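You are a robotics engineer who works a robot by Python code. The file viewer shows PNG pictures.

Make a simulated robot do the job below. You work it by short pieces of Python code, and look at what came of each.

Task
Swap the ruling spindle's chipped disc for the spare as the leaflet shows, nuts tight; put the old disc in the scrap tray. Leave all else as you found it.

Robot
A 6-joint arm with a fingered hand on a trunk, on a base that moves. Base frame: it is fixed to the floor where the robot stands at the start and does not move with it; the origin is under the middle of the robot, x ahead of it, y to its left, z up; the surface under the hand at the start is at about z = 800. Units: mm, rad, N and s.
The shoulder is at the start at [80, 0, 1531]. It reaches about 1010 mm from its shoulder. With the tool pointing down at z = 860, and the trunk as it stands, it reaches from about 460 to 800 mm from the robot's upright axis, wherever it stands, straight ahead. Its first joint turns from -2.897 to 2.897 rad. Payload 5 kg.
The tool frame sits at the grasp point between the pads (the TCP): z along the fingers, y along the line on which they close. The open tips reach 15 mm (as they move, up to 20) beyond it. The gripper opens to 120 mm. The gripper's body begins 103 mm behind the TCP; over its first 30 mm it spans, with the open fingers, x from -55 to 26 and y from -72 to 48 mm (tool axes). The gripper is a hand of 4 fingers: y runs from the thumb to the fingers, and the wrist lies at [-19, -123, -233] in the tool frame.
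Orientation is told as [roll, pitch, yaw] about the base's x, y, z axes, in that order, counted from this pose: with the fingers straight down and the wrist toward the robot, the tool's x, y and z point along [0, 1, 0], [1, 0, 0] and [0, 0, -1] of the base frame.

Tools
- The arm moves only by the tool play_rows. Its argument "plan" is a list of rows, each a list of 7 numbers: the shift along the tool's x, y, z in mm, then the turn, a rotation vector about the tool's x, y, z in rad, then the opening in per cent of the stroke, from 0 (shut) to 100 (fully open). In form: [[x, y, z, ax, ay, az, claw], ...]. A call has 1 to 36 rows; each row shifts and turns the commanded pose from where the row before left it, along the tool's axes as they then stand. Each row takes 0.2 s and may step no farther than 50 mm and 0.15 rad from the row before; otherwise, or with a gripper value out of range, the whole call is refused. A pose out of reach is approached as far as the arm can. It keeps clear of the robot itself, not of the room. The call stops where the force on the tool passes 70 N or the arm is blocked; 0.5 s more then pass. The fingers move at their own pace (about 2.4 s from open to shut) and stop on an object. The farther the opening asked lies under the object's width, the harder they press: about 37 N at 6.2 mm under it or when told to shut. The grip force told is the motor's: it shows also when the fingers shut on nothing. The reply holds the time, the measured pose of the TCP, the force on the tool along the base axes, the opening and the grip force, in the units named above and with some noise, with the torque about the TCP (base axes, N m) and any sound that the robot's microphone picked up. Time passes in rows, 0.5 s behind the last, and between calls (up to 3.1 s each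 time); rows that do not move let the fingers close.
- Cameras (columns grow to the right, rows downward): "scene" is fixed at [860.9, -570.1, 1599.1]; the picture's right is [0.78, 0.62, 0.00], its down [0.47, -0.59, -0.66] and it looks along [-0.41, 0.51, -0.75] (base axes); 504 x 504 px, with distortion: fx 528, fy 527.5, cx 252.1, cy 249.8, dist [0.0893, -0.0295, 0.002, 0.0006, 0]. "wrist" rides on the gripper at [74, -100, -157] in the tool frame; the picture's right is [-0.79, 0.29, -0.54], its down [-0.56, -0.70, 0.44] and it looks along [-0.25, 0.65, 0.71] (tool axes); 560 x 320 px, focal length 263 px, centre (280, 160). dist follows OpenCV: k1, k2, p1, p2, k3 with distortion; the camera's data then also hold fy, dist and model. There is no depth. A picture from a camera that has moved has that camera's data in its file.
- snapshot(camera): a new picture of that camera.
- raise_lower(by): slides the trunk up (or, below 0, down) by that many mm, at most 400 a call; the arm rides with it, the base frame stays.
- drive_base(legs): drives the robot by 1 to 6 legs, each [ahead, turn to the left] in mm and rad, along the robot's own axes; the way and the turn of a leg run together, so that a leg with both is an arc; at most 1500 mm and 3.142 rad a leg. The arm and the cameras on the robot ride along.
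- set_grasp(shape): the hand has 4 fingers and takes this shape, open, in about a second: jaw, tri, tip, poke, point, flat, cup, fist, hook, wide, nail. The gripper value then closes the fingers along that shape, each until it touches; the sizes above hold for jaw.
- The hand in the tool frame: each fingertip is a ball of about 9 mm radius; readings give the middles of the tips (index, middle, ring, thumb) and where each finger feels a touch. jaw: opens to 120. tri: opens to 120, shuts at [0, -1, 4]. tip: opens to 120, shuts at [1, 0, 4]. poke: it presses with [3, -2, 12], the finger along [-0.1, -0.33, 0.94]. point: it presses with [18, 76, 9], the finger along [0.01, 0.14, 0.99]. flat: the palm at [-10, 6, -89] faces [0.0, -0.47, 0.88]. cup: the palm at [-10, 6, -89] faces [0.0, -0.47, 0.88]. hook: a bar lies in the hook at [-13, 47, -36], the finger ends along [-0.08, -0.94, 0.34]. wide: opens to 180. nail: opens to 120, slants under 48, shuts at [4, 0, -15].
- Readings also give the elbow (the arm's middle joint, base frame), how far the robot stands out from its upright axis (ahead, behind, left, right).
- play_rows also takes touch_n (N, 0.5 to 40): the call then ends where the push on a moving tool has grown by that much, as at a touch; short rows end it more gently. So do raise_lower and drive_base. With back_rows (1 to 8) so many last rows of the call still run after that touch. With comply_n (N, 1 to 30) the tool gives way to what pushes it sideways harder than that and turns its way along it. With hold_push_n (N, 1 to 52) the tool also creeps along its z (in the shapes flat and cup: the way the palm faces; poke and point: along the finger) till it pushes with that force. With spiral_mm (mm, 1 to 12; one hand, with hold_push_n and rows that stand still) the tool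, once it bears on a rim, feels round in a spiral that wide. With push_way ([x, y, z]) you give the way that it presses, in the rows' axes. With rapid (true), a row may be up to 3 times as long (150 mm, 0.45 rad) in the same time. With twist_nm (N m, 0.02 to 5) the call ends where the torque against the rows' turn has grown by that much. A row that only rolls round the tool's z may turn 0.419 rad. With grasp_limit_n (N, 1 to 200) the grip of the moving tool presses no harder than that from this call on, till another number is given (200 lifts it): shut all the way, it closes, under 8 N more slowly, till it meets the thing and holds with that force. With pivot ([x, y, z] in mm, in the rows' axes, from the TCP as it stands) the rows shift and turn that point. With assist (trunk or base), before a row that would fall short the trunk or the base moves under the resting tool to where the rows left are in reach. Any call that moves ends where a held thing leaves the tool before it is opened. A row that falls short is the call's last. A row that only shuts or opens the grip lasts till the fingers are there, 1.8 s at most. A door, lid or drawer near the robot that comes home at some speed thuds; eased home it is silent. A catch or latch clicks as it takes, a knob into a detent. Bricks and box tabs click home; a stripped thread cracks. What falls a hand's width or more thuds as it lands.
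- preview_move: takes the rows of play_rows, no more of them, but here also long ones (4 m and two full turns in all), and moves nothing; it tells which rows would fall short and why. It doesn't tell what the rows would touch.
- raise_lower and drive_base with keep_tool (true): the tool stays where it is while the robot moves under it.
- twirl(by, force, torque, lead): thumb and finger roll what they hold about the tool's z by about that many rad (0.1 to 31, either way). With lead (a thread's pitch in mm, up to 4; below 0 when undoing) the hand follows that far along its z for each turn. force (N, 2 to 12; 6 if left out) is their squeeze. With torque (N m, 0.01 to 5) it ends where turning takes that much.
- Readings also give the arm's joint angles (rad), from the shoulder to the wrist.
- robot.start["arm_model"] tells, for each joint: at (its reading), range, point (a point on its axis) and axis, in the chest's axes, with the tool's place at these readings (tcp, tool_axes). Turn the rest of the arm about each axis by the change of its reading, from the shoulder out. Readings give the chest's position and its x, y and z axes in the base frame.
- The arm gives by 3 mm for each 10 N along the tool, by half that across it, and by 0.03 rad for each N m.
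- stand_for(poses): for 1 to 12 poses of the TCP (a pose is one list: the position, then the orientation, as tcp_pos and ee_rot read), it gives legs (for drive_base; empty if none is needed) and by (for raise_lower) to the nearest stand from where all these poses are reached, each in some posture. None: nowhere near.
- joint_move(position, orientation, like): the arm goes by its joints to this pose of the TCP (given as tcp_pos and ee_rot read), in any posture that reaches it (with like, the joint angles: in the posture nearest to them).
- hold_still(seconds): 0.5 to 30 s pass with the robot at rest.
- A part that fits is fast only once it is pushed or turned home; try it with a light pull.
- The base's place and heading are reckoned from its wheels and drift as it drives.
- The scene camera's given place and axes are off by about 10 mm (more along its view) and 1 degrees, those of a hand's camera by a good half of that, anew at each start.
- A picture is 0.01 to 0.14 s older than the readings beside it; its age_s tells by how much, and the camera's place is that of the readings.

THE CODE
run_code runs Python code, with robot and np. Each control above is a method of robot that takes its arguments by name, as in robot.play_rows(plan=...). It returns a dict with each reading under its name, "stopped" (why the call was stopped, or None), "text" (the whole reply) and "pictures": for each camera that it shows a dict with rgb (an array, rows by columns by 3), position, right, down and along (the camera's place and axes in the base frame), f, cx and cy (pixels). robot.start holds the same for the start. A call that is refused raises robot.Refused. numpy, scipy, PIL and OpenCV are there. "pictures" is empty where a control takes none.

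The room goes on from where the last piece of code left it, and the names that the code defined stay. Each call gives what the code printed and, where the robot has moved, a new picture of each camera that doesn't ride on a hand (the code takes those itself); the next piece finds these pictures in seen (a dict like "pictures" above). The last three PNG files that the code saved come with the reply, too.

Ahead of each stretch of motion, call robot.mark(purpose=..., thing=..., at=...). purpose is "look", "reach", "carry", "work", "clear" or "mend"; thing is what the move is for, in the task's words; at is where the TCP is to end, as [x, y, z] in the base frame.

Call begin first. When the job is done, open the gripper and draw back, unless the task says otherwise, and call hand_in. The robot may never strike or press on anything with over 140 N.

Request:
begin()

```text
The code runs in /workdir/runs/start0.
t: 0.0
tcp_pos: [596.1, -6.2, 1119.0]
ee_rot: [-0.002, -0.001, -0.001]
contact_force: [-0.2, 0.1, -0.6]
torque: [0.02, -0.01, 0.03]
gripper_width: 119.7
gripper_force: 0.1
shape: jaw
fingertips: [[7.9, 68.5, 4.0], [-13.4, 69.8, 5.2], [-36.3, 68.9, 0.7], [0.0, -69.2, 1.7]]
joint angles: [0.068, 0.213, 0.0, 2.135, 0.04, -1.702, -0.047]
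elbow: [205.0, -7.5, 1140.7]
trunk travel left (down, up): [-810.0, 30.0]
robot x, y, heading: [2.9, 0.6, 0.001]
stands out: [687.0, 296.0, 338.0, 338.0]
chest position: [0.1, 0.9, 1530.0]
chest axes: [[1.0, 0.0, -0.0001], [0.0, 1.0, 0.0], [0.0001, 0.0, 1.0]]
at 0 s; pictures: scene
```

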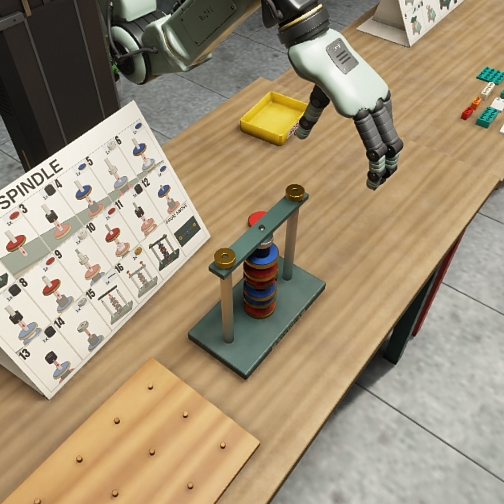

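```python
from PIL import Image
import json
print({k:(v if k not in('pictures',) else None) for k,v in robot.start.items()})
r=robot.snapshot(camera='scene'); s=r['pictures']['scene']
print({k:v for k,v in s.items() if k!='rgb'})
Image.fromarray(s['rgb']).resize((1512,1512),Image.LANCZOS).save('scene.png')
r=robot.snapshot(camera='wrist'); w=r['pictures']['wrist']
print({k:v for k,v in w.items() if k!='rgb'})
Image.fromarray(w['rgb']).resize((1680,960),Image.LANCZOS).save('wrist.png')
```

```text
{'stopped': None, 'text': 't: 0.0\ntcp_pos: [596.1, -6.2, 1119.0]\nee_rot: [-0.002, -0.001, -0.001]\ncontact_force: [-0.2, 0.1, -0.6]\ntorque: [0.02, -0.01, 0.03]\ngripper_width: 119.7\ngripper_force: 0.1\nshape: jaw\nfingertips: [[7.9, 68.5, 4.0], [-13.4, 69.8, 5.2], [-36.3, 68.9, 0.7], [0.0, -69.2, 1.7]]\njoint angles: [0.068, 0.213, 0.0, 2.135, 0.04, -1.702, -0.047]\nelbow: [205.0, -7.5, 1140.7]\ntrunk travel left (down, up): [-810.0, 30.0]\nrobot x, y, heading: [2.9, 0.6, 0.001]\nstands out: [687.0, 296.0, 338.0, 338.0]\nchest position: [0.1, 0.9, 1530.0]\nchest axes: [[1.0, 0.0, -0.0001], [0.0, 1.0, 0.0], [0.0001, 0.0, 1.0]]', 't': 0.0, 'tcp_pos': [596.1, -6.2, 1119.0], 'ee_rot': [-0.002, -0.001, -0.001], 'contact_force': [-0.2, 0.1, -0.6], 'torque': [0.02, -0.01, 0.03], 'gripper_width': 119.7, 'gripper_force': 0.1, 'shape': 'jaw', 'fingertips': [[7.9, 68.5, 4.0], [-13.4, 69.8, 5.2], [-36.3, 68.9, 0.7], [0.0, -69.2, 1.7]], 'joint angles': [0.068, 0.213, 0.0, 2.135, 0.04, -1.702, -0.047], 'elbow': [205.0, -7.5, 1140.7], 'trunk travel left (down, up)': [-810.0, 30.0], 'robot x, y, heading': [2.9, 0.6, 0.001], 'stands out': [687.0, 296.0, 338.0, 338.0], 'chest position': [0.1, 0.9, 1530.0], 'chest axes': [[1.0, 0.0, -0.0001], [0.0, 1.0, 0.0], [0.0001, 0.0, 1.0]], 'pictures':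 None, 'arm_model': {'at': [0.06754, 0.21241, 0.0, 2.13454, 0.04084, -1.70205, -0.04765], 'range': [[-2.86234, 2.86234], [-1.15192, 2.16421], [0.0, 0.0], [0.03491, 2.56563], [-2.86234, 2.86234], [-2.00713, 2.00713], [-3.00197, 3.00197]], 'point': [[79.9, 0.0, 105.1], [79.9, 0.0, 0.1], [105.6, -1.7, -119.3], [203.3, -8.3, -389.7], [307.8, -15.4, -341.2], [472.3, -26.6, -179.2], [514.4, -26.6, -235.1]], 'axis': [[0.0001, 0.0, -1.0], [-0.0675, -0.9977, 0.0], [0.0, 0.0, 0.0], [-0.0675, -0.9977, 0.0], [0.7119, -0.0482, 0.7006], [-0.0389, -0.9988, -0.0291], [0.602, -0.0002, -0.7985]], 'slides': [False, False, False, False, False, False, False], 'tcp': [595.3, -7.1, -412.2], 'tool_axes': [[0.0009, 1.0, 0.0004], [1.0, -0.0009, 0.0003], [0.0003, 0.0004, -1.0]]}}
{'position': array([ 860.9, -570.1, 1599.1]), 'right': array([0.7823, 0.6229, 0.    ]), 'down': array([ 0.4694, -0.5896, -0.6573]), 'along': array([-0.4094,  0.5142, -0.7536]), 'f': 528.0, 'cx': 252.1, 'cy': 249.8, 'fy': 527.5, 'dist': array([ 0.0893, -0.0295,  0.002 ,  0.0006,  0.    ]), 'model': 'radial', 'age_s': 0.042}
{'position': array([ 496.3,   65. , 1275.1]), 'right': array([ 0.2877, -0.7895,  0.5422]), 'down': array([-0.7009, -0.5593, -0.4427]), 'along': array([ 0.6528, -0.2526, -0.7142]), 'f': 263.4, 'cx': 280.0, 'cy': 160.0, 'age_s': 0.047}
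at 0 s; pictures: scene.png, wrist.png
```

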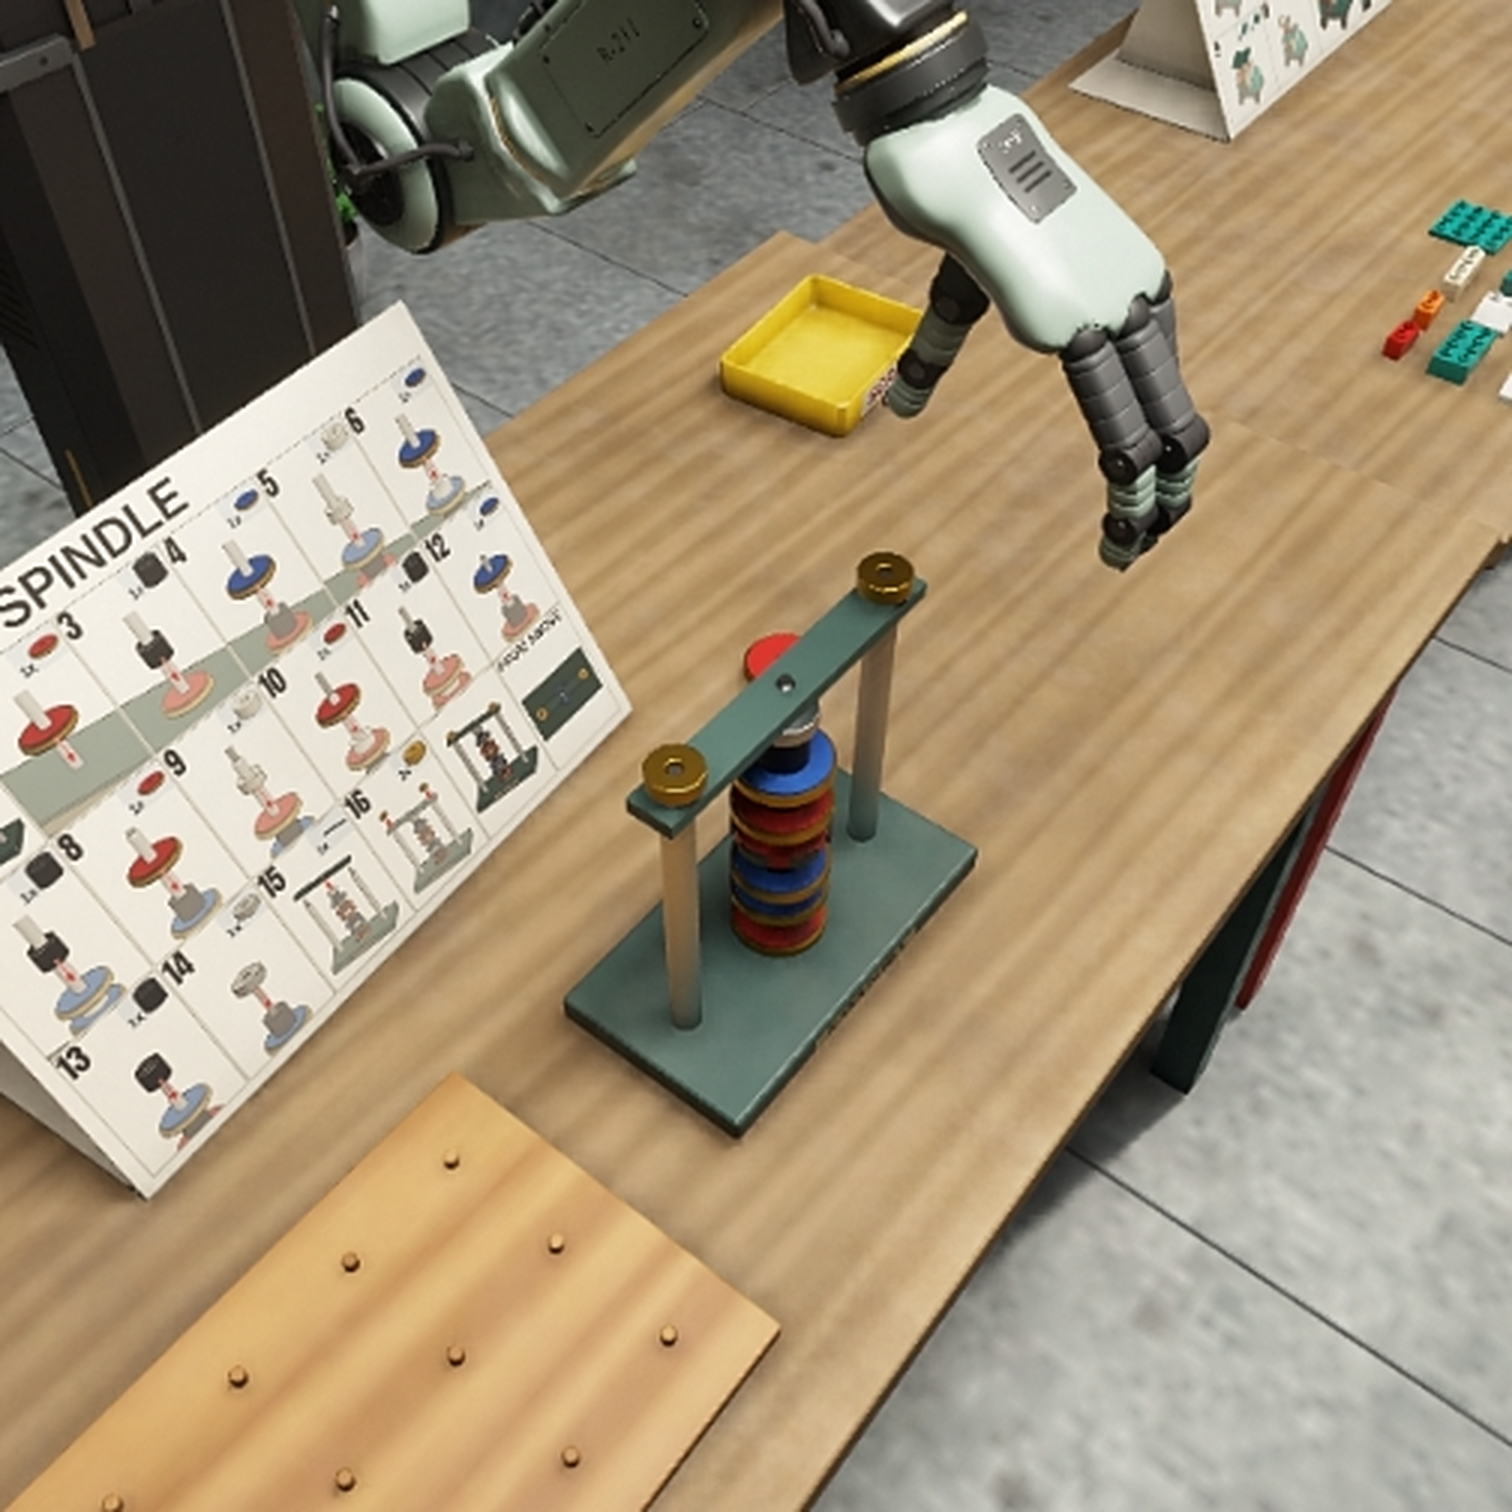

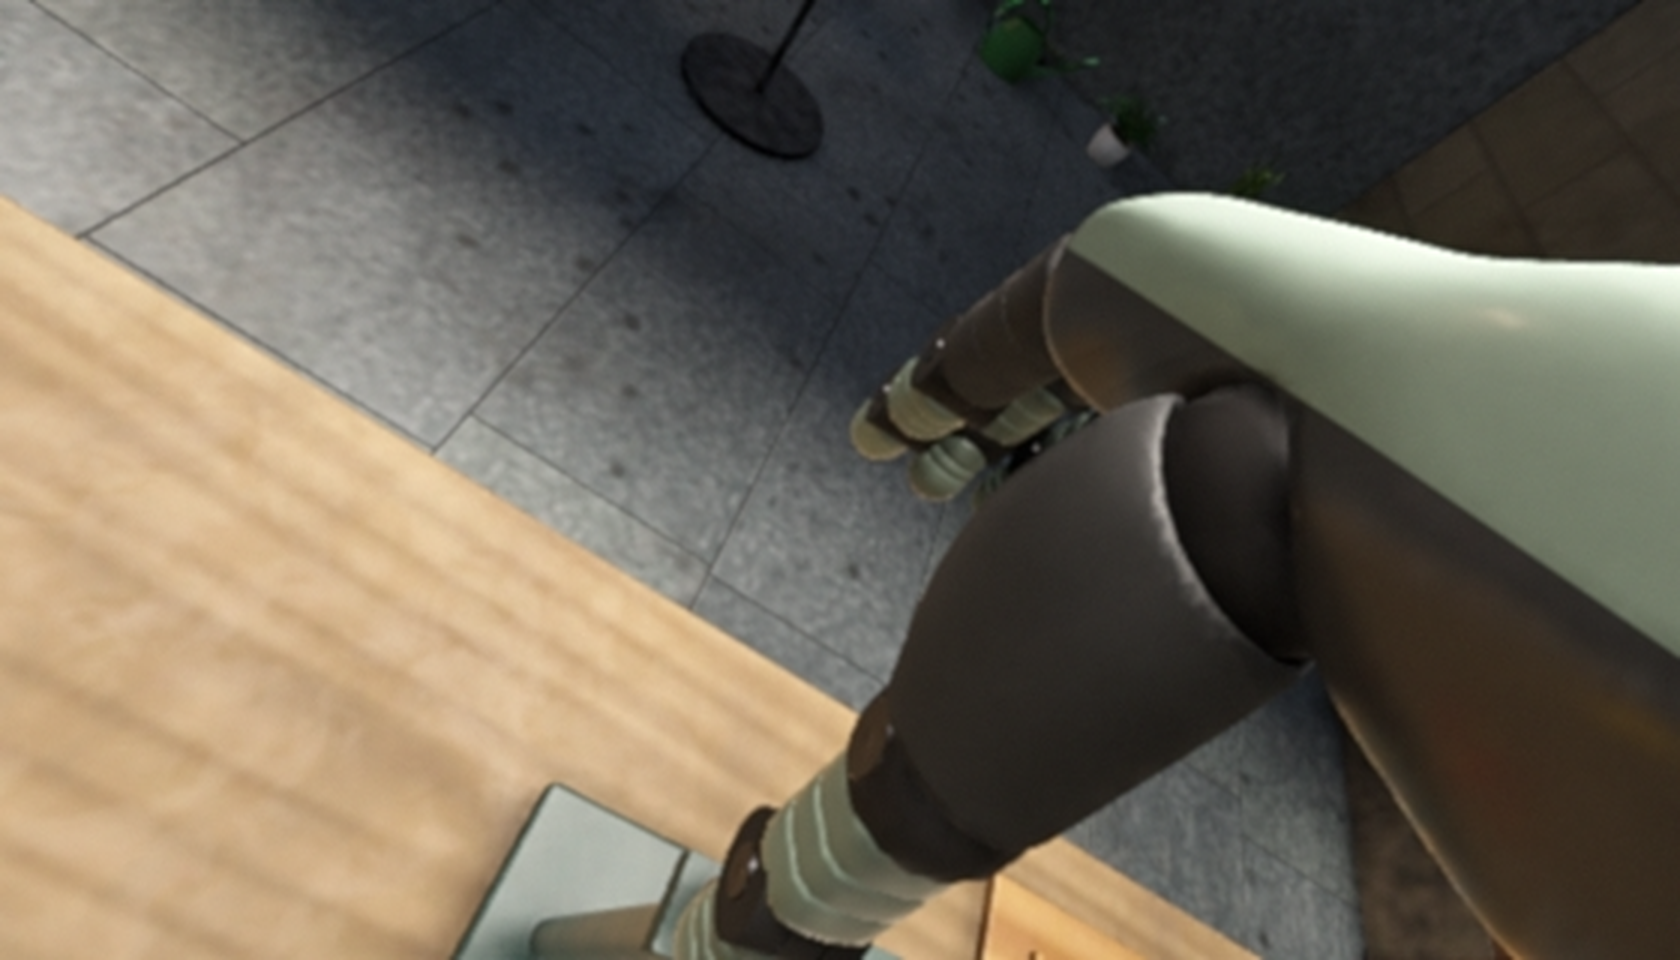

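```python
import cv2
def avg(cam,n=8):
    ims=[];p=None
    for i in range(n):
        p=robot.snapshot(camera=cam)['pictures'][cam]; ims.append(p['rgb'].astype(float))
    q=dict(p); q['rgb']=np.clip(np.mean(ims,0),0,255).astype(np.uint8); return q
def crop(p,x0,y0,x1,y1,k,name,grid=False):
    im=Image.fromarray(p['rgb']).crop((x0,y0,x1,y1)).resize((int((x1-x0)*k),int((y1-y0)*k)),Image.BICUBIC)
    if grid:
        from PIL import ImageDraw
        d=ImageDraw.Draw(im)
        for x in range((x0+9)//10*10,x1,10):
            d.line([((x-x0+.5)*k,0),((x-x0+.5)*k,8)],fill=(255,255,0)); d.text(((x-x0+.5)*k+2,8),str(x),fill=(255,255,0))
        for y in range((y0+9)//10*10,y1,10):
            d.line([(0,(y-y0+.5)*k),(8,(y-y0+.5)*k)],fill=(255,255,0)); d.text((10,(y-y0+.5)*k-4),str(y),fill=(255,255,0))
    im.save(name)
S0=avg('scene',10)
crop(S0,0,90,220,410,5,'leaf.png')
crop(S0,180,170,340,390,7,'spin.png',True)
print(robot.snapshot(camera='scene')['text'])
```

```text
taken
at 0 s; pictures: leaf.png, spin.png
```

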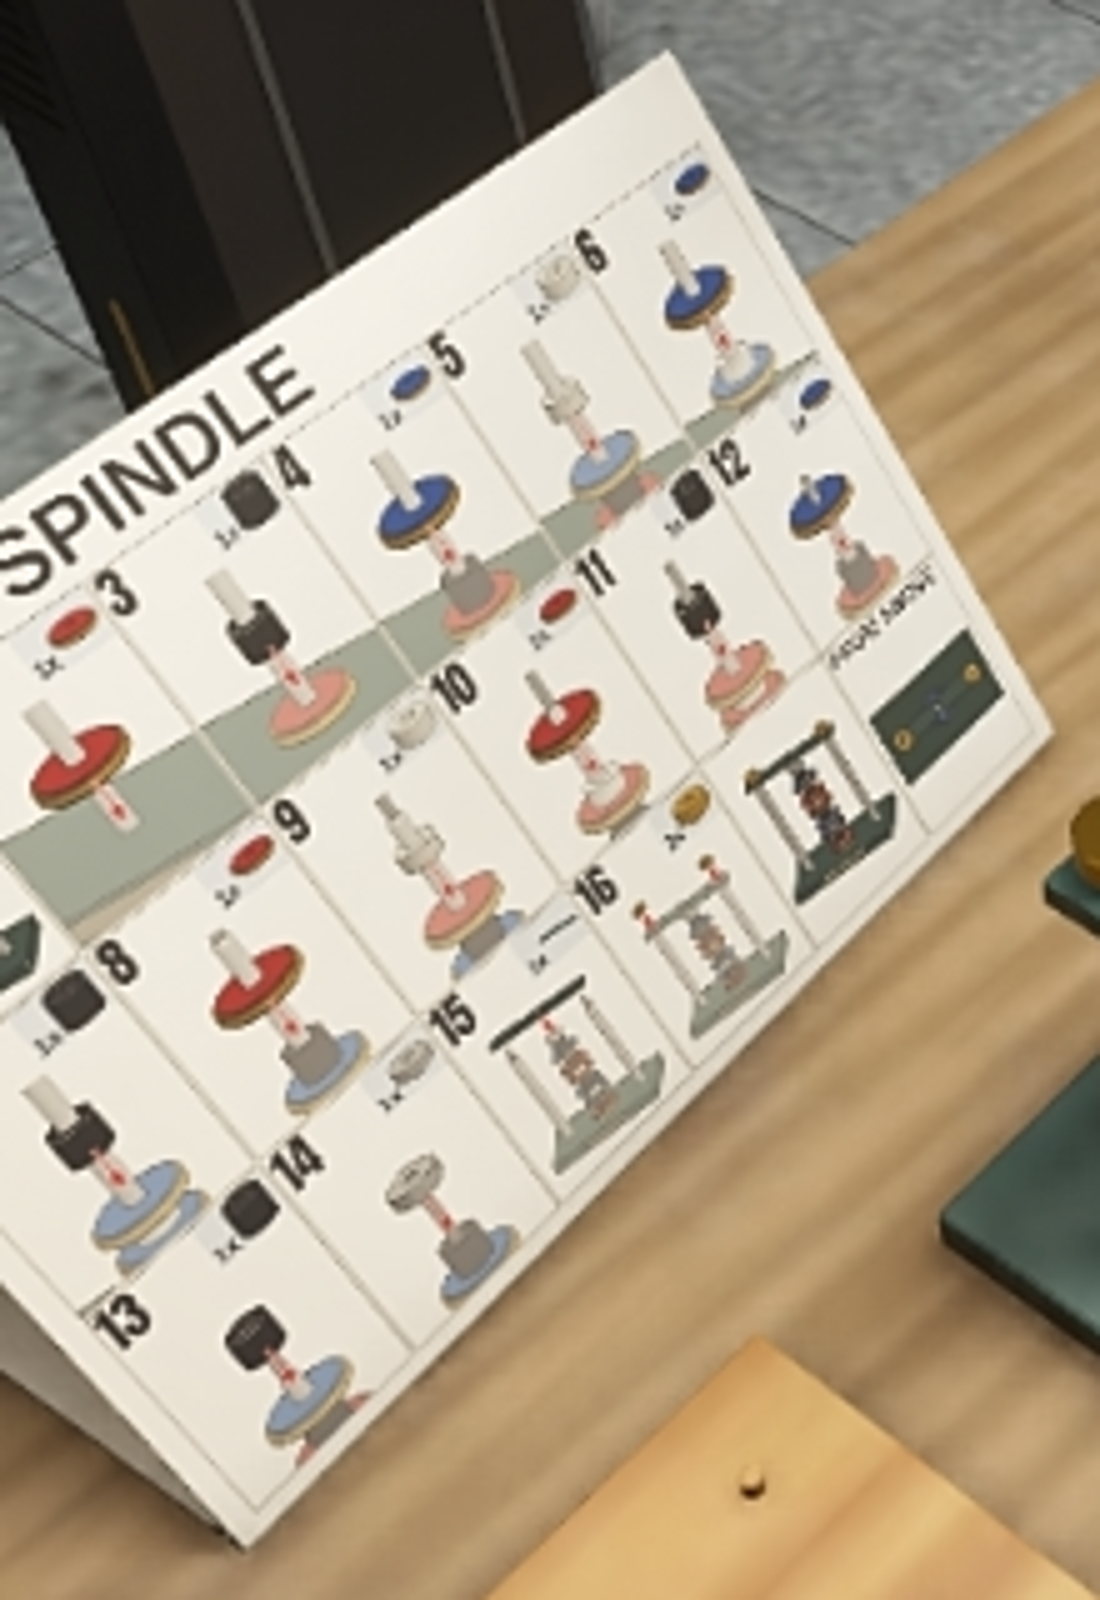

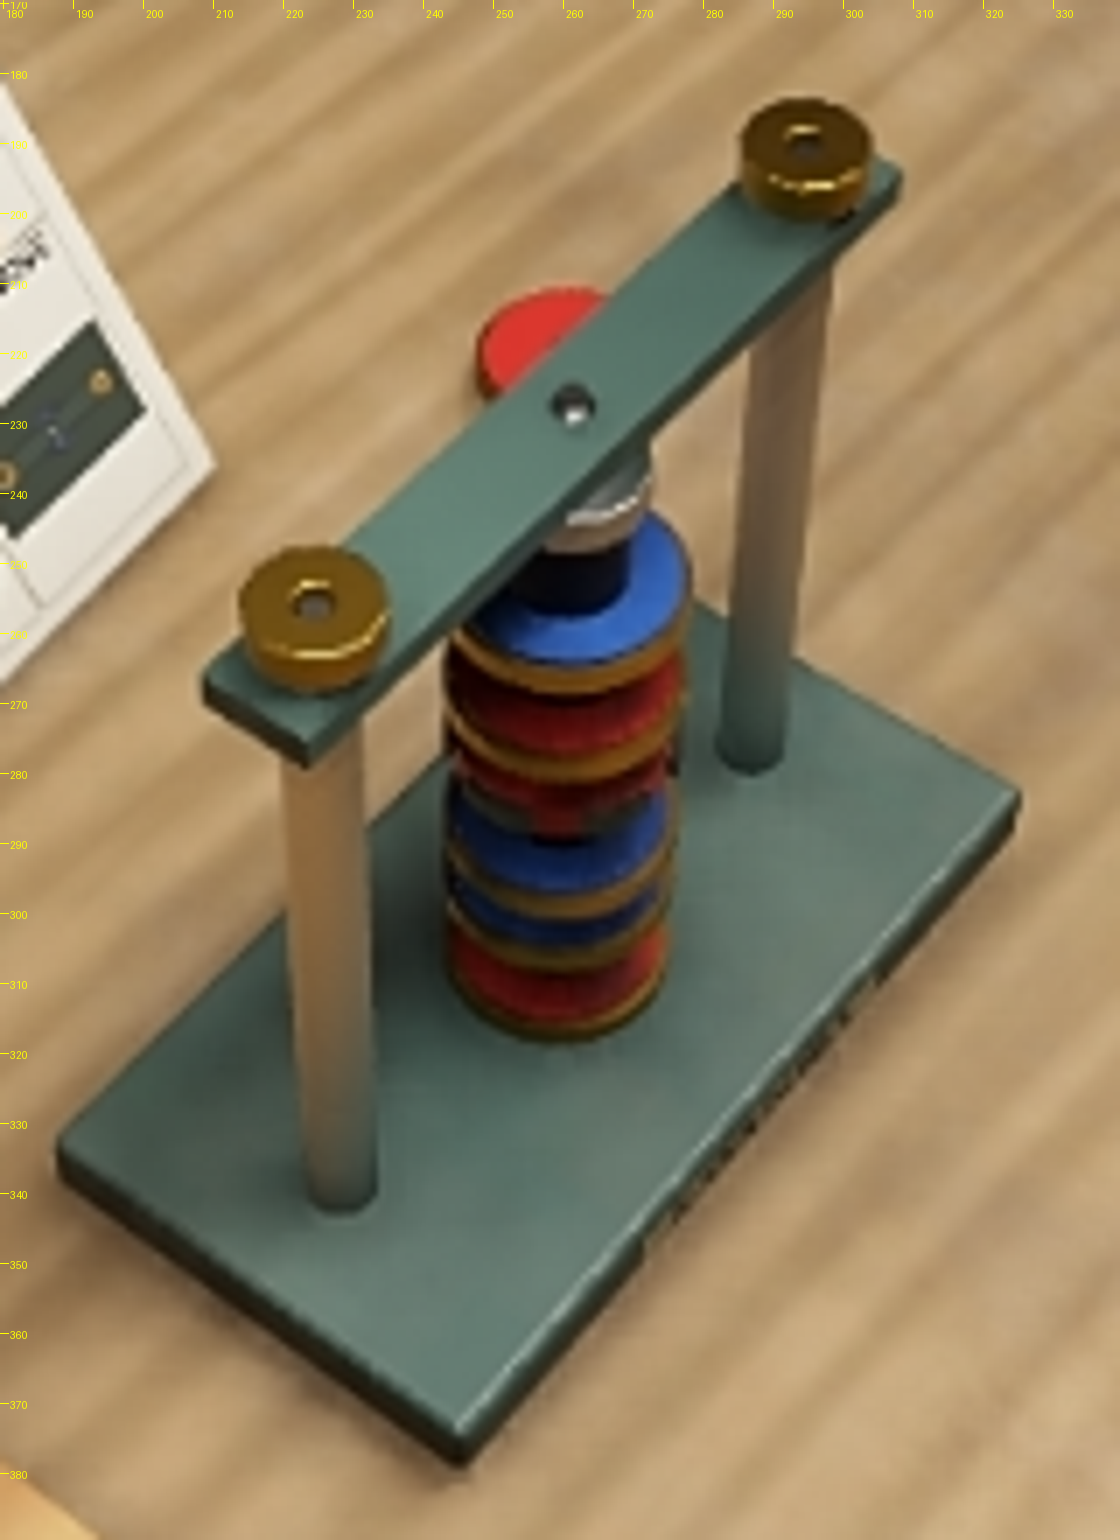

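```python
def ray(p,u,v):
    if 'dist' in p and p.get('dist') is not None:
        K=np.array([[p['f'],0,p['cx']],[0,p.get('fy',p['f']),p['cy']],[0,0,1]])
        xy=cv2.undistortPoints(np.array([[[u,v]]],float),K,np.array(p['dist'],float))[0,0]
    else: xy=np.array([(u-p['cx'])/p['f'],(v-p['cy'])/p['f']])
    d=np.array(p['along'])+xy[0]*np.array(p['right'])+xy[1]*np.array(p['down'])
    return np.array(p['position'],float),d/np.linalg.norm(d)
def onz(p,u,v,z):
    o,d=ray(p,u,v); return o+d*(z-o[2])/d[2]
def proj(p,P):
    P=np.atleast_2d(np.array(P,float))-np.array(p['position'])
    x=P@np.array(p['right']);y=P@np.array(p['down']);z=P@np.array(p['along'])
    x=x/z;y=y/z
    if 'dist' in p and p.get('dist') is not None:
        k1,k2,p1,p2,k3=p['dist'];r2=x*x+y*y;f=1+k1*r2+k2*r2*r2+k3*r2**3
        x,y=x*f+2*p1*x*y+p2*(r2+2*x*x),y*f+p1*(r2+2*y*y)+2*p2*x*y
    return np.c_[x*p['f']+p['cx'],y*p.get('fy',p['f'])+p['cy']].squeeze()
np.set_printoptions(precision=1,suppress=True,linewidth=150)
def c7(x,y): return 180+x/7-.5,170+y/7-.5
for n,(x,y),z in [('c_near',(458,1470),800),('c_left',(58,1175),800),('c_right',(1015,830),800),('t_near',(458,1435),812),('t_left',(58,1145),812),('t_right',(1021,795),812),('postA',(340,1187),812),('postB',(751,748),812),('spare',(560,350),806)]:
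    print(n,onz(S0,*c7(x,y),z))
for z in range(940,1020,10):
    print(z,onz(S0,*c7(314,603),z),onz(S0,*c7(806,145),z),onz(S0,*c7(573,403),z-12))
for n,(x,y) in dict(tray1=(722,385),tray2=(838,435),tray3=(812,300),b1=(455,1073),b2=(780,1330),l1=(148,1198),l2=(632,712),edge1=(810,1505),edge2=(1400,690),edge3=(487,435),edge4=(780,232)).items():
    print(n,onz(S0,x/3-.5,y/3-.5,800))
for (x,y) in [(451,1160),(556,1243),(669,1335),(350,1262),(456,1356),(571,1457),(237,1377),(345,1479),(113,1503)]:
    print(onz(S0,x/3-.5,y/3-.5,820))
print(proj(S0,[596+69,-6+8,1115]),proj(S0,[596-69,-6,1117]),proj(S0,[596+69,-6-36,1119]))
crop(S0,0,340,280,504,5,'board.png',True)
crop(S0,230,70,420,200,7,'tray.png',True)
```

```text
c_near [ 594.  -253.9  800. ]
c_left [ 465.4 -253.8  800. ]
c_right [593.1 -14.8 800. ]
t_near [ 592.4 -251.8  812. ]
t_left [ 465.4 -252.3  812. ]
t_right [591.9 -12.3 812. ]
postA [ 527.9 -218.2  812. ]
postB [526.3 -44.4 812. ]
spare [389.6  46.8 806. ]
940 [ 475.2 -158.7  940. ] [473.4  41.9 940. ] [476.1 -60.7 928. ]
950 [ 481.  -164.9  950. ] [479.3  32.6 950. ] [481.8 -68.3 938. ]
960 [ 486.9 -171.2  960. ] [485.2  23.3 960. ] [487.5 -75.9 948. ]
970 [ 492.7 -177.4  970. ] [491.1  14.  970. ] [493.3 -83.5 958. ]
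980 [ 498.6 -183.6  980. ] [496.9   4.7 980. ] [499.  -91.1 968. ]
990 [ 504.4 -189.9  990. ] [502.8  -4.6 990. ] [504.7 -98.7 978. ]
1000 [ 510.3 -196.1 1000. ] [ 508.7  -13.8 1000. ] [ 510.5 -106.2  988. ]
1010 [ 516.1 -202.4 1010. ] [ 514.6  -23.1 1010. ] [ 516.2 -113.8  998. ]
tray1 [150.6 274.  800. ]
tray2 [266.3 280.7 800. ]
tray3 [134.3 419.3 800. ]
b1 [ 443.4 -320.4  800. ]
b2 [ 676.1 -320.2  800. ]
l1 [ 369.7 -471.4  800. ]
l2 [337.5 -50.8 800. ]
edge1 [ 736.5 -374.9  800. ]
edge2 [735.1 291.9 800. ]
edge3 [ 45.3 103.9 800. ]
edge4 [ 44.4 488.4 800. ]
[ 489.5 -364.   820. ]
[ 564.4 -362.8  820. ]
[ 639.8 -362.2  820. ]
[ 489.6 -433.5  820. ]
[ 565.3 -433.3  820. ]
[ 640.4 -432.4  820. ]
[ 490.  -503.8  820. ]
[ 565.3 -502.8  820. ]
[ 490.3 -572.8  820. ]
[398.4 170. ] [312.7 134.2] [383.  184.6]
at 0 s; pictures: board.png, tray.png
```

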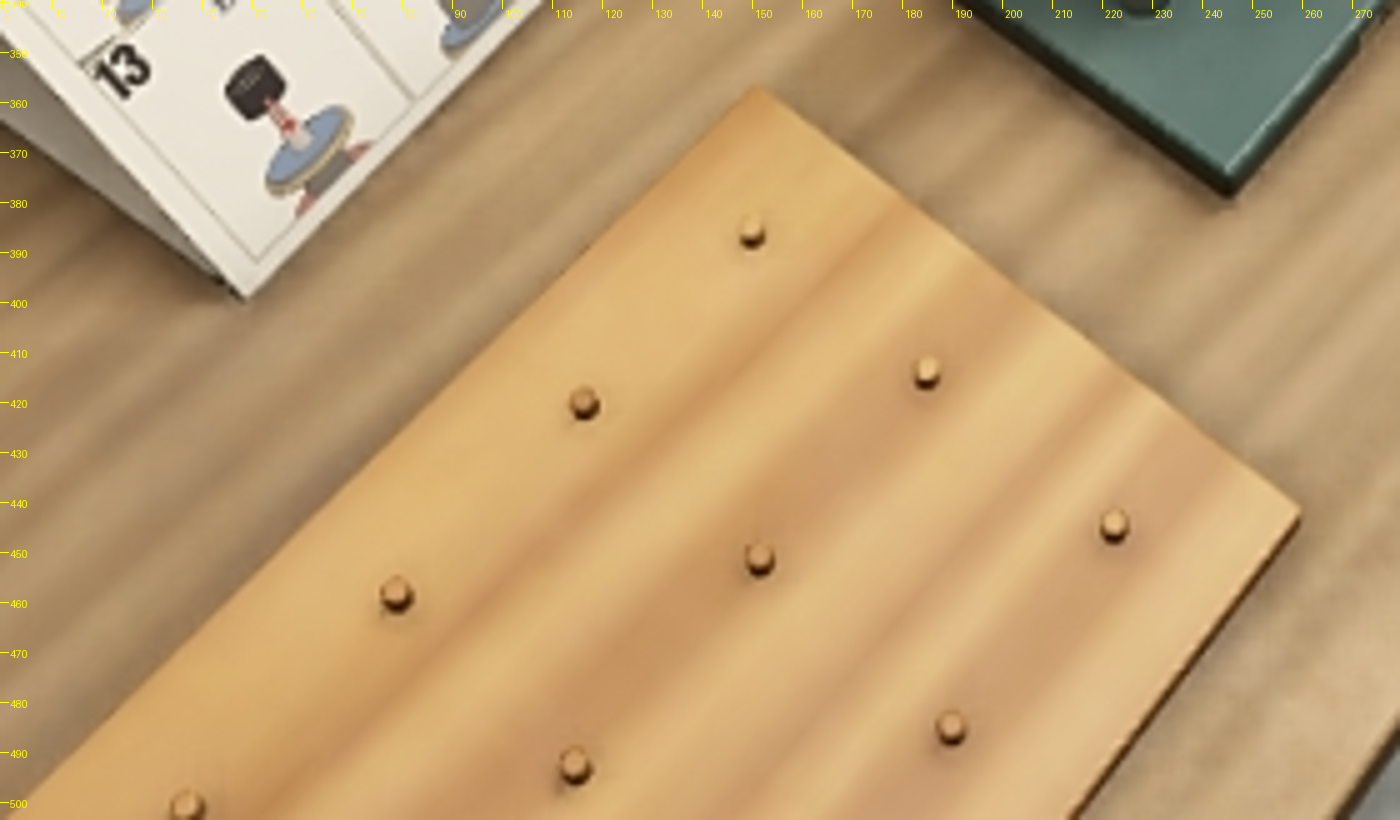

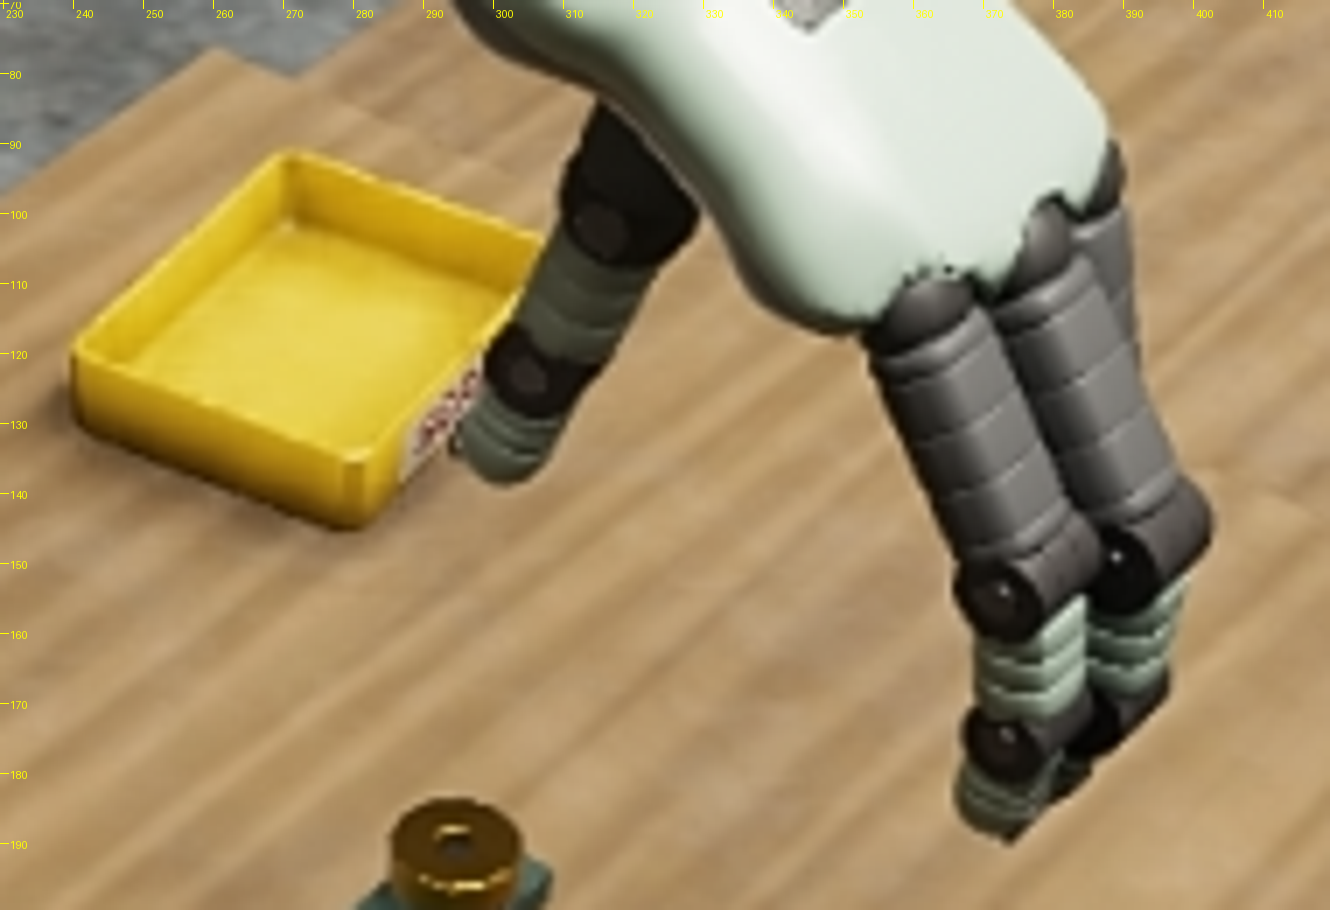

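```python
from scipy.spatial.transform import Rotation as Rot
from scipy.optimize import least_squares
AM=robot.start['arm_model']
R0=np.array([[0,1,0],[1,0,0],[0,0,-1.]]).T
def Rtool(rpy): return Rot.from_euler('xyz',rpy).as_matrix()@R0
def fk(q,chest=(0,0,1530)):
    R=np.eye(3);t=np.zeros(3);pts=[]
    for i in range(7):
        p=np.array(AM['point'][i]);a=np.array(AM['axis'][i])
        pts.append(R@p+t+chest)
        if np.linalg.norm(a)>0:
            Ri=Rot.from_rotvec(a/np.linalg.norm(a)*(q[i]-AM['at'][i])).as_matrix()
            t=R@(p-Ri@p)+t;R=R@Ri
    return R@np.array(AM['tcp'])+t+chest,R@np.array(AM['tool_axes']).T,np.array(pts)
def ik(P,rpy,q0=None,chest=(0,0,1530)):
    q0=np.array(AM['at'] if q0 is None else q0);Rt=Rtool(rpy)
    def f(q):
        p,R,_=fk(q,chest);return np.r_[p-P,300*Rot.from_matrix(R@Rt.T).as_rotvec(),q[2]]
    s=least_squares(f,q0);return s.x,np.linalg.norm(s.fun)
# leaflet top
br=onz(S0,210.3,237,800);bl=onz(S0,49,399,800);e=(br-bl)/np.linalg.norm(br-bl)
o,d=ray(S0,133.2,100);t=((br-o)@e)/(d@e);print('leaflet top',o+t*d,br,bl)
np.set_printoptions(precision=2)
for P in [(543,-205,1030),(543,-30,1030),(543,-118,900),(505,-350,820),(580,-350,820),(655,-350,820),(505,-420,820),(580,-420,820),(655,-420,820),(580,-490,820),(655,-490,820),(405,60,810),(220,360,860)]:
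    q,e_=ik(np.array(P,float),[0,0,0]);pts=fk(q)[2]
    print(P,round(e_,1),q,'elb',pts[3].round(),pts[4].round(),pts[5].round(),pts[6].round())
print(robot.preview_move(plan=[[66,-191,309,0,0,0,50]])['text'])
print(robot.preview_move(plan=[[366,-376,259,0,0,0,50]])['text'])
print(robot.preview_move(plan=[[-484,59,299,0,0,0,50]])['text'])
```

```text
leaflet top [ 189.1  -62.3 1065.7] [338. -51. 800.] [ 370.1 -471.5  800. ]
(543, -205, 1030) 0.0 [ 0.58  0.13 -0.    1.95  0.34 -1.52 -0.5 ] elb [ 157.  -50. 1132.] [ 252. -113. 1151.] [ 420. -225. 1263.] [ 462. -225. 1207.]
(543, -30, 1030) 0.0 [ 0.14 -0.02  0.    2.12  0.09 -1.47 -0.12] elb [ 112.   -5. 1122.] [ 224.  -21. 1145.] [ 420.  -50. 1263.] [ 462.  -50. 1207.]
(543, -118, 900) 0.0 [ 0.38 -0.03 -0.    1.75  0.25 -1.12 -0.42] elb [ 103.   -9. 1122.] [ 208.  -52. 1099.] [ 420. -138. 1133.] [ 462. -138. 1077.]
(505, -350, 820) 0.0 [ 0.89  0.28  0.    1.12  0.57 -1.03 -1.09] elb [ 174. -115. 1149.] [ 238. -193. 1093.] [ 382. -370. 1053.] [ 424. -370.  997.]
(580, -350, 820) 0.0 [ 0.78  0.44  0.    0.86  0.57 -0.9  -1.04] elb [ 230. -147. 1179.] [ 298. -213. 1113.] [ 457. -370. 1053.] [ 499. -370.  997.]
(655, -350, 820) 2.7 [ 0.68  0.79  0.    0.21  0.74 -0.6  -1.22] elb [ 325. -200. 1271.] [ 380. -244. 1180.] [ 530. -367. 1054.] [ 572. -368.  999.]
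(505, -420, 820) 0.0 [ 0.97  0.47 -0.    0.83  0.63 -0.99 -1.24] elb [ 203. -179. 1184.] [ 256. -256. 1116.] [ 382. -440. 1053.] [ 424. -440.  997.]
(580, -420, 820) 0.0 [ 0.86  0.75 -0.    0.29  0.75 -0.73 -1.35] elb [ 279. -232. 1258.] [ 327. -288. 1170.] [ 457. -440. 1053.] [ 499. -440.  997.]
(655, -420, 820) 34.8 [ 0.76  0.82 -0.    0.21  0.74 -0.61 -1.28] elb [ 314. -223. 1280.] [ 367. -273. 1190.] [ 510. -409. 1070.] [ 553. -413. 1015.]
(580, -490, 820) 36.3 [ 0.92  0.82 -0.    0.21  0.77 -0.7  -1.44] elb [ 275. -258. 1280.] [ 320. -316. 1191.] [ 439. -474. 1071.] [ 482. -478. 1016.]
(655, -490, 820) 70.0 [ 0.83  0.84  0.    0.21  0.74 -0.61 -1.33] elb [ 303. -242. 1288.] [ 354. -298. 1201.] [ 490. -445. 1086.] [ 534. -453. 1032.]
(405, 60, 810) 0.0 [-0.2  -0.4   0.    1.79 -0.17 -0.77  0.28] elb [ -40.  -24. 1140.] [  59.   -4. 1083.] [ 282.   40. 1043.] [324.  40. 987.]
(220, 360, 860) 0.0 [-1.52 -0.09  0.    1.7  -0.64 -1.57  1.51] elb [  80.    0. 1121.] [  85.  110. 1086.] [  97.  341. 1093.] [ 139.  340. 1037.]
would fall short: row 1 (row 1: the arm would meet the robot's body; short by 117.0 mm and 0.0 rad; no clear posture reaches the last pose from here; it does with the base -100.0 mm ahead and 0.0 to the left; it does with the tool turned by [0.0, 0.262, 0.0] rad about the base axes; with assist the robot looks for a place from which the rows are in reach)
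fingertips at the last pose, as now bent (base frame): [[473.0, 67.0, 806.0], [473.0, 45.0, 805.0], [473.0, 23.0, 810.0], [336.0, 59.0, 808.0]]
every row is in reach
fingertips at the last pose, as now bent (base frame): [[288.0, 367.0, 856.0], [289.0, 345.0, 855.0], [289.0, 323.0, 860.0], [151.0, 359.0, 858.0]]
would fall short: row 1 (row 1: the arm is stretched; short by 95.0 mm and 0.0 rad; the last pose is in reach with the trunk moved by -200.0 mm; with assist the robot looks for a place from which the rows are in reach)
fingertips at the last pose, as now bent (base frame): [[722.0, -483.0, 815.0], [723.0, -505.0, 814.0], [723.0, -527.0, 819.0], [585.0, -491.0, 817.0]]
at 0 s; pictures: scene
```

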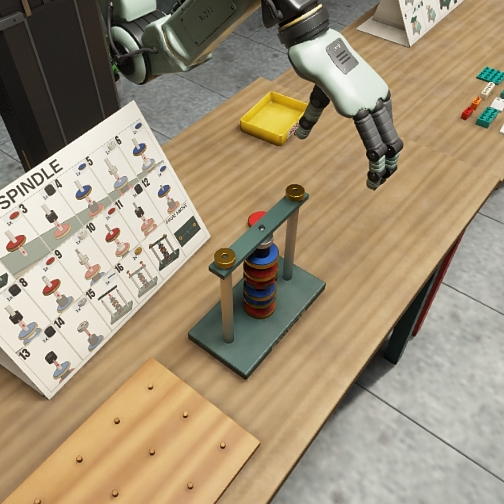

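```python
from PIL import ImageDraw
def overlay(p,pts,box,k,name,off=(0,0),lines=False):
    x0,y0,x1,y1=box
    im=Image.fromarray(p['rgb']).crop(box).resize((int((x1-x0)*k),int((y1-y0)*k)),Image.BICUBIC);d=ImageDraw.Draw(im)
    uv=np.atleast_2d(proj(p,pts))+off
    xy=[((u-x0+.5)*k,(v-y0+.5)*k) for u,v in uv]
    for x,y in xy: d.ellipse([x-2,y-2,x+2,y+2],fill=(255,0,255))
    if lines: d.line(xy,fill=(0,255,255))
    im.save(name)
p,R,pts=fk(AM['at'])
overlay(S0,np.vstack([pts[2:],p]),(0,0,420,220),4,'arm.png',off=(-11,-1),lines=True)
print(proj(S0,pts),[(pp-S0['position'])@S0['along'] for pp in pts])
LA=np.array([205,-49,1062.]);LB=np.array([237,-470,1062.])
def leafpts():
    out=[]
    for s in np.linspace(0,1,43):
        t=LA+(LB-LA)*s
        for h in np.linspace(0,1,20):
            out.append(t+h*np.array([149,11,-262]));out.append(t+h*np.array([-100,-8,-262]))
    return np.array(out)
LP=leafpts()
def segd(P,a,b):
    t=np.clip((P-a)@(b-a)/((b-a)@(b-a)),0,1);return np.linalg.norm(P-(a+t[:,None]*(b-a)),axis=1).min()
def clear(P,rpy,bx,cz=1530,by=0):
    ch=np.array([bx,by,cz]);q,e=ik(np.array(P,float),rpy,chest=ch);pts=fk(q,ch)[2]
    return round(e),[round(segd(LP,pts[i],pts[i+1])) for i in (3,4,5)],q
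for bx in (0,-100,-150,-200,-250,-300):
  for cz in (1530,1560):
    print(bx,cz,[clear(P,[0,0,0],bx,cz)[:2] for P in [(543,-205,1020),(543,-118,960),(543,-118,900),(405,60,815),(520,100,815)]])
```

```text
[[   8.01 -442.25]
 [  37.34 -301.18]
 [  76.79 -168.49]
 [ 154.83   49.98]
 [ 195.42   43.85]
 [ 281.98  -42.5 ]
 [ 307.76   16.97]] [np.float64(585.7572200000001), np.float64(664.88522), np.float64(743.4693399999999), np.float64(903.85068), np.float64(820.8679599999999), np.float64(625.6794199999999), np.float64(650.5699199999999)]
0 1530 [(0, [77, 93, 276]), (0, [58, 59, 246]), (0, [38, 38, 216]), (0, [152, 73, 106]), (0, [80, 79, 203])]
0 1560 [(0, [100, 108, 276]), (0, [78, 78, 246]), (0, [58, 58, 216]), (0, [155, 73, 106]), (0, [84, 83, 203])]
-100 1530 [(0, [100, 103, 276]), (0, [70, 70, 246]), (0, [49, 49, 216]), (0, [157, 79, 106]), (0, [94, 92, 203])]
-100 1560 [(0, [119, 119, 276]), (0, [89, 89, 246]), (0, [70, 69, 216]), (0, [161, 79, 106]), (0, [100, 98, 203])]
-150 1530 [(0, [114, 115, 276]), (0, [81, 81, 246]), (0, [62, 62, 216]), (0, [159, 80, 106]), (0, [100, 98, 203])]
-150 1560 [(0, [132, 132, 276]), (0, [101, 101, 246]), (0, [83, 82, 216]), (0, [163, 80, 106]), (0, [109, 106, 203])]
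-200 1530 [(0, [132, 132, 276]), (0, [98, 98, 246]), (0, [81, 80, 216]), (0, [161, 81, 106]), (0, [110, 108, 203])]
-200 1560 [(0, [151, 151, 276]), (0, [119, 119, 246]), (0, [104, 101, 216]), (0, [165, 81, 106]), (0, [126, 122, 203])]
-250 1530 [(0, [157, 157, 276]), (0, [123, 122, 246]), (0, [112, 108, 216]), (0, [164, 82, 106]), (0, [140, 134, 203])]
-250 1560 [(0, [178, 178, 276]), (0, [145, 144, 246]), (0, [145, 136, 216]), (0, [168, 83, 106]), (17, [164, 148, 195])]
-300 1530 [(0, [199, 198, 276]), (0, [165, 161, 246]), (13, [173, 153, 206]), (0, [168, 83, 106]), (34, [163, 139, 185])]
-300 1560 [(0, [230, 225, 276]), (0, [213, 198, 246]), (28, [188, 157, 197]), (0, [170, 85, 106]), (53, [178, 143, 178])]
at 0 s; pictures: arm.png
```

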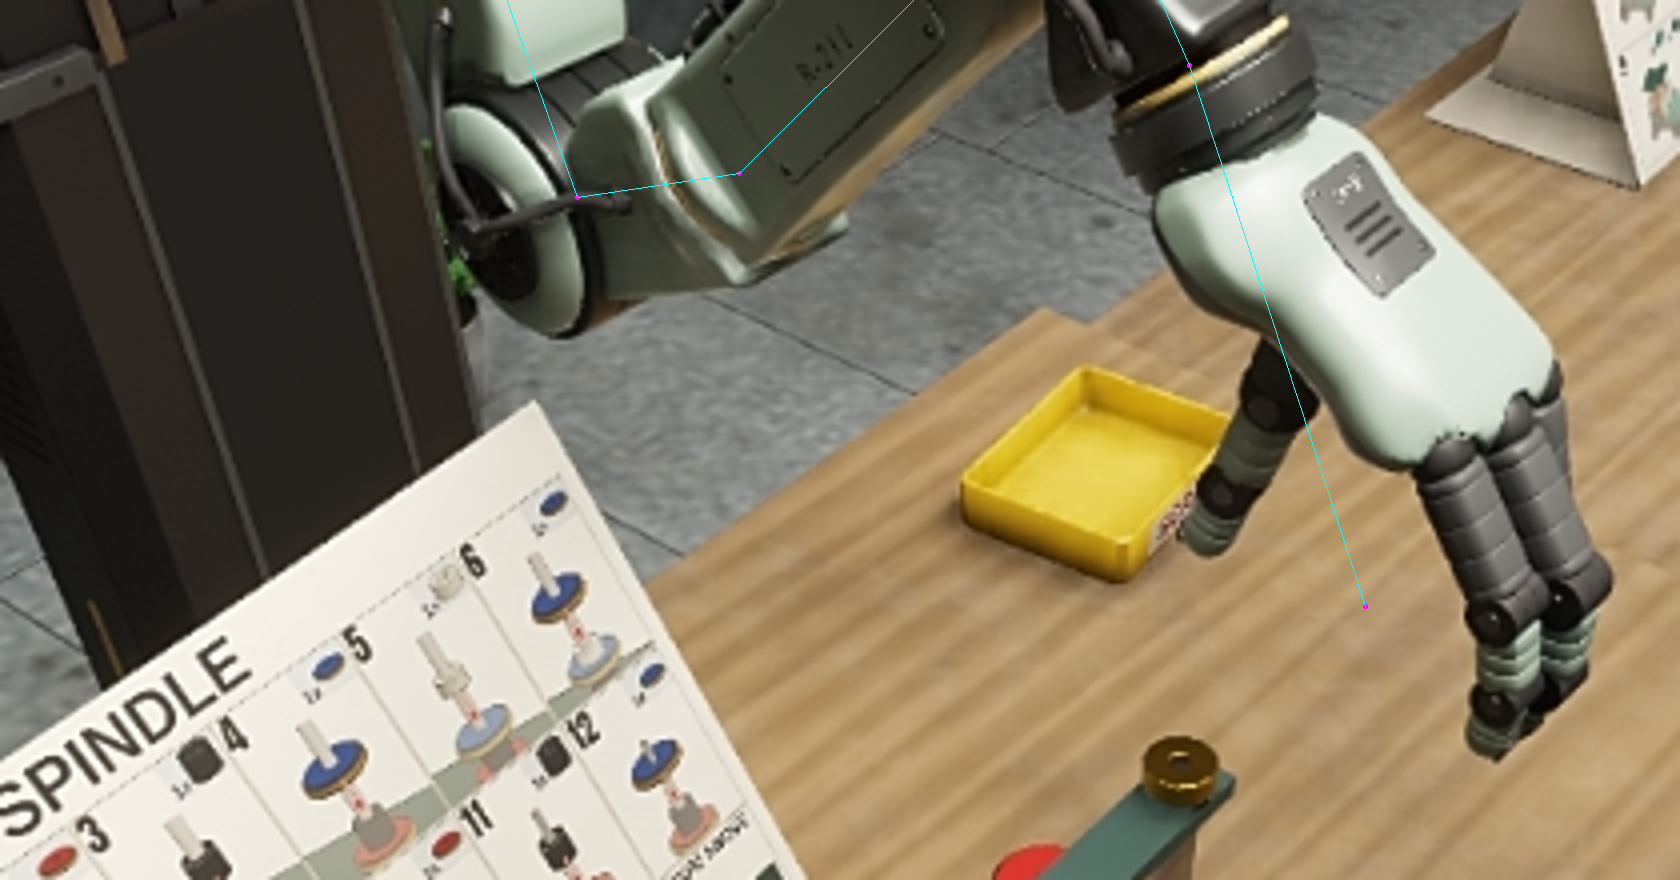

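```python
def circ(c,r,n=60):
    a=np.linspace(0,2*np.pi,n);return np.c_[c[0]+r*np.cos(a),c[1]+r*np.sin(a),np.full(n,c[2])]
ax=np.array([527.1,-131.3])
def zfor(vlow,r,ax=ax):
    zs=np.arange(800,1060,.25);vs=[proj(S0,circ((*ax,z),r))[:,1].max() for z in zs]
    z=zs[np.argmin(abs(np.array(vs)-vlow))];uv=proj(S0,circ((*ax,z),r));return z,(uv[:,0].min()-179.5)*7,(uv[:,0].max()-179.5)*7
for n,y,r in [('d1 bot',1040,26),('d1 top',1018,26),('d2 bot',972,26),('d2 top',948,26),('d3 bot',920,26),('d3 top',893,26),('d4 bot',845,26),('d5 bot',783,26),('d5 top',755,26),('d6 bot',695,26),('d6 top',663,26),('blk bot',613,12),('nut bot',553,16),('nut top',520,16)]:
    print(n,zfor(170+y/7-.5,r))
for n,y,a,r in [('A bot',693,(527.9,-218.2),14),('A top',655,(527.9,-218.2),14),('B bot',222,(526.3,-44.4),14),('B top',188,(526.3,-44.4),14)]:
    print(n,zfor(170+y/7-.5,r,np.array(a)))
for z in (1010,1015,1020,1025,1030):
    print(z,[onz(S0,*c7(*xy),z).round(1) for xy in [(203,680),(305,742),(903,172),(573,403),(314,603),(806,148)]])
crop(S0,235,205,290,325,13,'stack.png',True)
```

```text
d1 bot (np.float64(812.75), np.float64(454.72234958162653), np.float64(656.3487444966615))
d1 top (np.float64(822.5), np.float64(454.3117388853118), np.float64(657.4758788477794))
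d2 bot (np.float64(842.5), np.float64(453.4489691596148), np.float64(659.8461596288728))
d2 top (np.float64(852.75), np.float64(452.99574821763173), np.float64(661.0923543956144))
d3 bot (np.float64(864.5), np.float64(452.4666464322105), np.float64(662.5481211535555))
d3 top (np.float64(875.75), np.float64(451.9502099330213), np.float64(663.9700031331465))
d4 bot (np.float64(895.0), np.float64(451.04331844801516), np.float64(666.4692061814004))
d5 bot (np.float64(919.0), np.float64(449.8695212648671), np.float64(669.7082873246093))
d5 top (np.float64(929.5), np.float64(449.3401683115453), np.float64(671.1706309663379))
d6 bot (np.float64(951.25), np.float64(448.21135558379916), np.float64(674.2923018199806))
d6 top (np.float64(962.5), np.float64(447.6096634430571), np.float64(675.9580875606755))
blk bot (np.float64(963.5), np.float64(509.0750758668161), np.float64(614.5228010377497))
nut bot (np.float64(988.5), np.float64(491.1197356177732), np.float64(634.9455088868203))
nut top (np.float64(999.5), np.float64(490.9466617791711), np.float64(636.2375135296297))
A bot (np.float64(1021.5), np.float64(236.3906751666808), np.float64(374.0011010575066))
A top (np.float64(1033.5), np.float64(233.09994045650038), np.float64(372.37871922480707))
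B bot (np.float64(1021.25), np.float64(735.2036632486222), np.float64(858.3716979923765))
B top (np.float64(1031.75), np.float64(737.3914375140985), np.float64(861.750800089804))
1010 [array([ 511.8, -232.4, 1010. ]), array([ 538.8, -231.7, 1010. ]), array([ 537.6,  -16.7, 1010. ]), array([ 523.1, -122.9, 1010. ]), array([ 516.1, -202.4, 1010. ]), array([ 515.2,  -24. , 1010. ])]
1015 [array([ 514.8, -235.3, 1015. ]), array([ 541.5, -234.6, 1015. ]), array([ 540.3,  -21.4, 1015. ]), array([ 525.9, -126.7, 1015. ]), array([ 519.1, -205.5, 1015. ]), array([ 518.1,  -28.6, 1015. ])]
1020 [array([ 517.7, -238.1, 1020. ]), array([ 544.3, -237.4, 1020. ]), array([ 543.1,  -26.1, 1020. ]), array([ 528.8, -130.5, 1020. ]), array([ 522. , -208.6, 1020. ]), array([ 521. ,  -33.2, 1020. ])]
1025 [array([ 520.7, -241. , 1025. ]), array([ 547. , -240.3, 1025. ]), array([ 545.8,  -30.8, 1025. ]), array([ 531.7, -134.3, 1025. ]), array([ 524.9, -211.7, 1025. ]), array([ 524. ,  -37.9, 1025. ])]
1030 [array([ 523.7, -243.9, 1030. ]), array([ 549.7, -243.2, 1030. ]), array([ 548.6,  -35.5, 1030. ]), array([ 534.5, -138.1, 1030. ]), array([ 527.8, -214.9, 1030. ]), array([ 526.9,  -42.5, 1030. ])]
at 0 s; pictures: stack.png
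```

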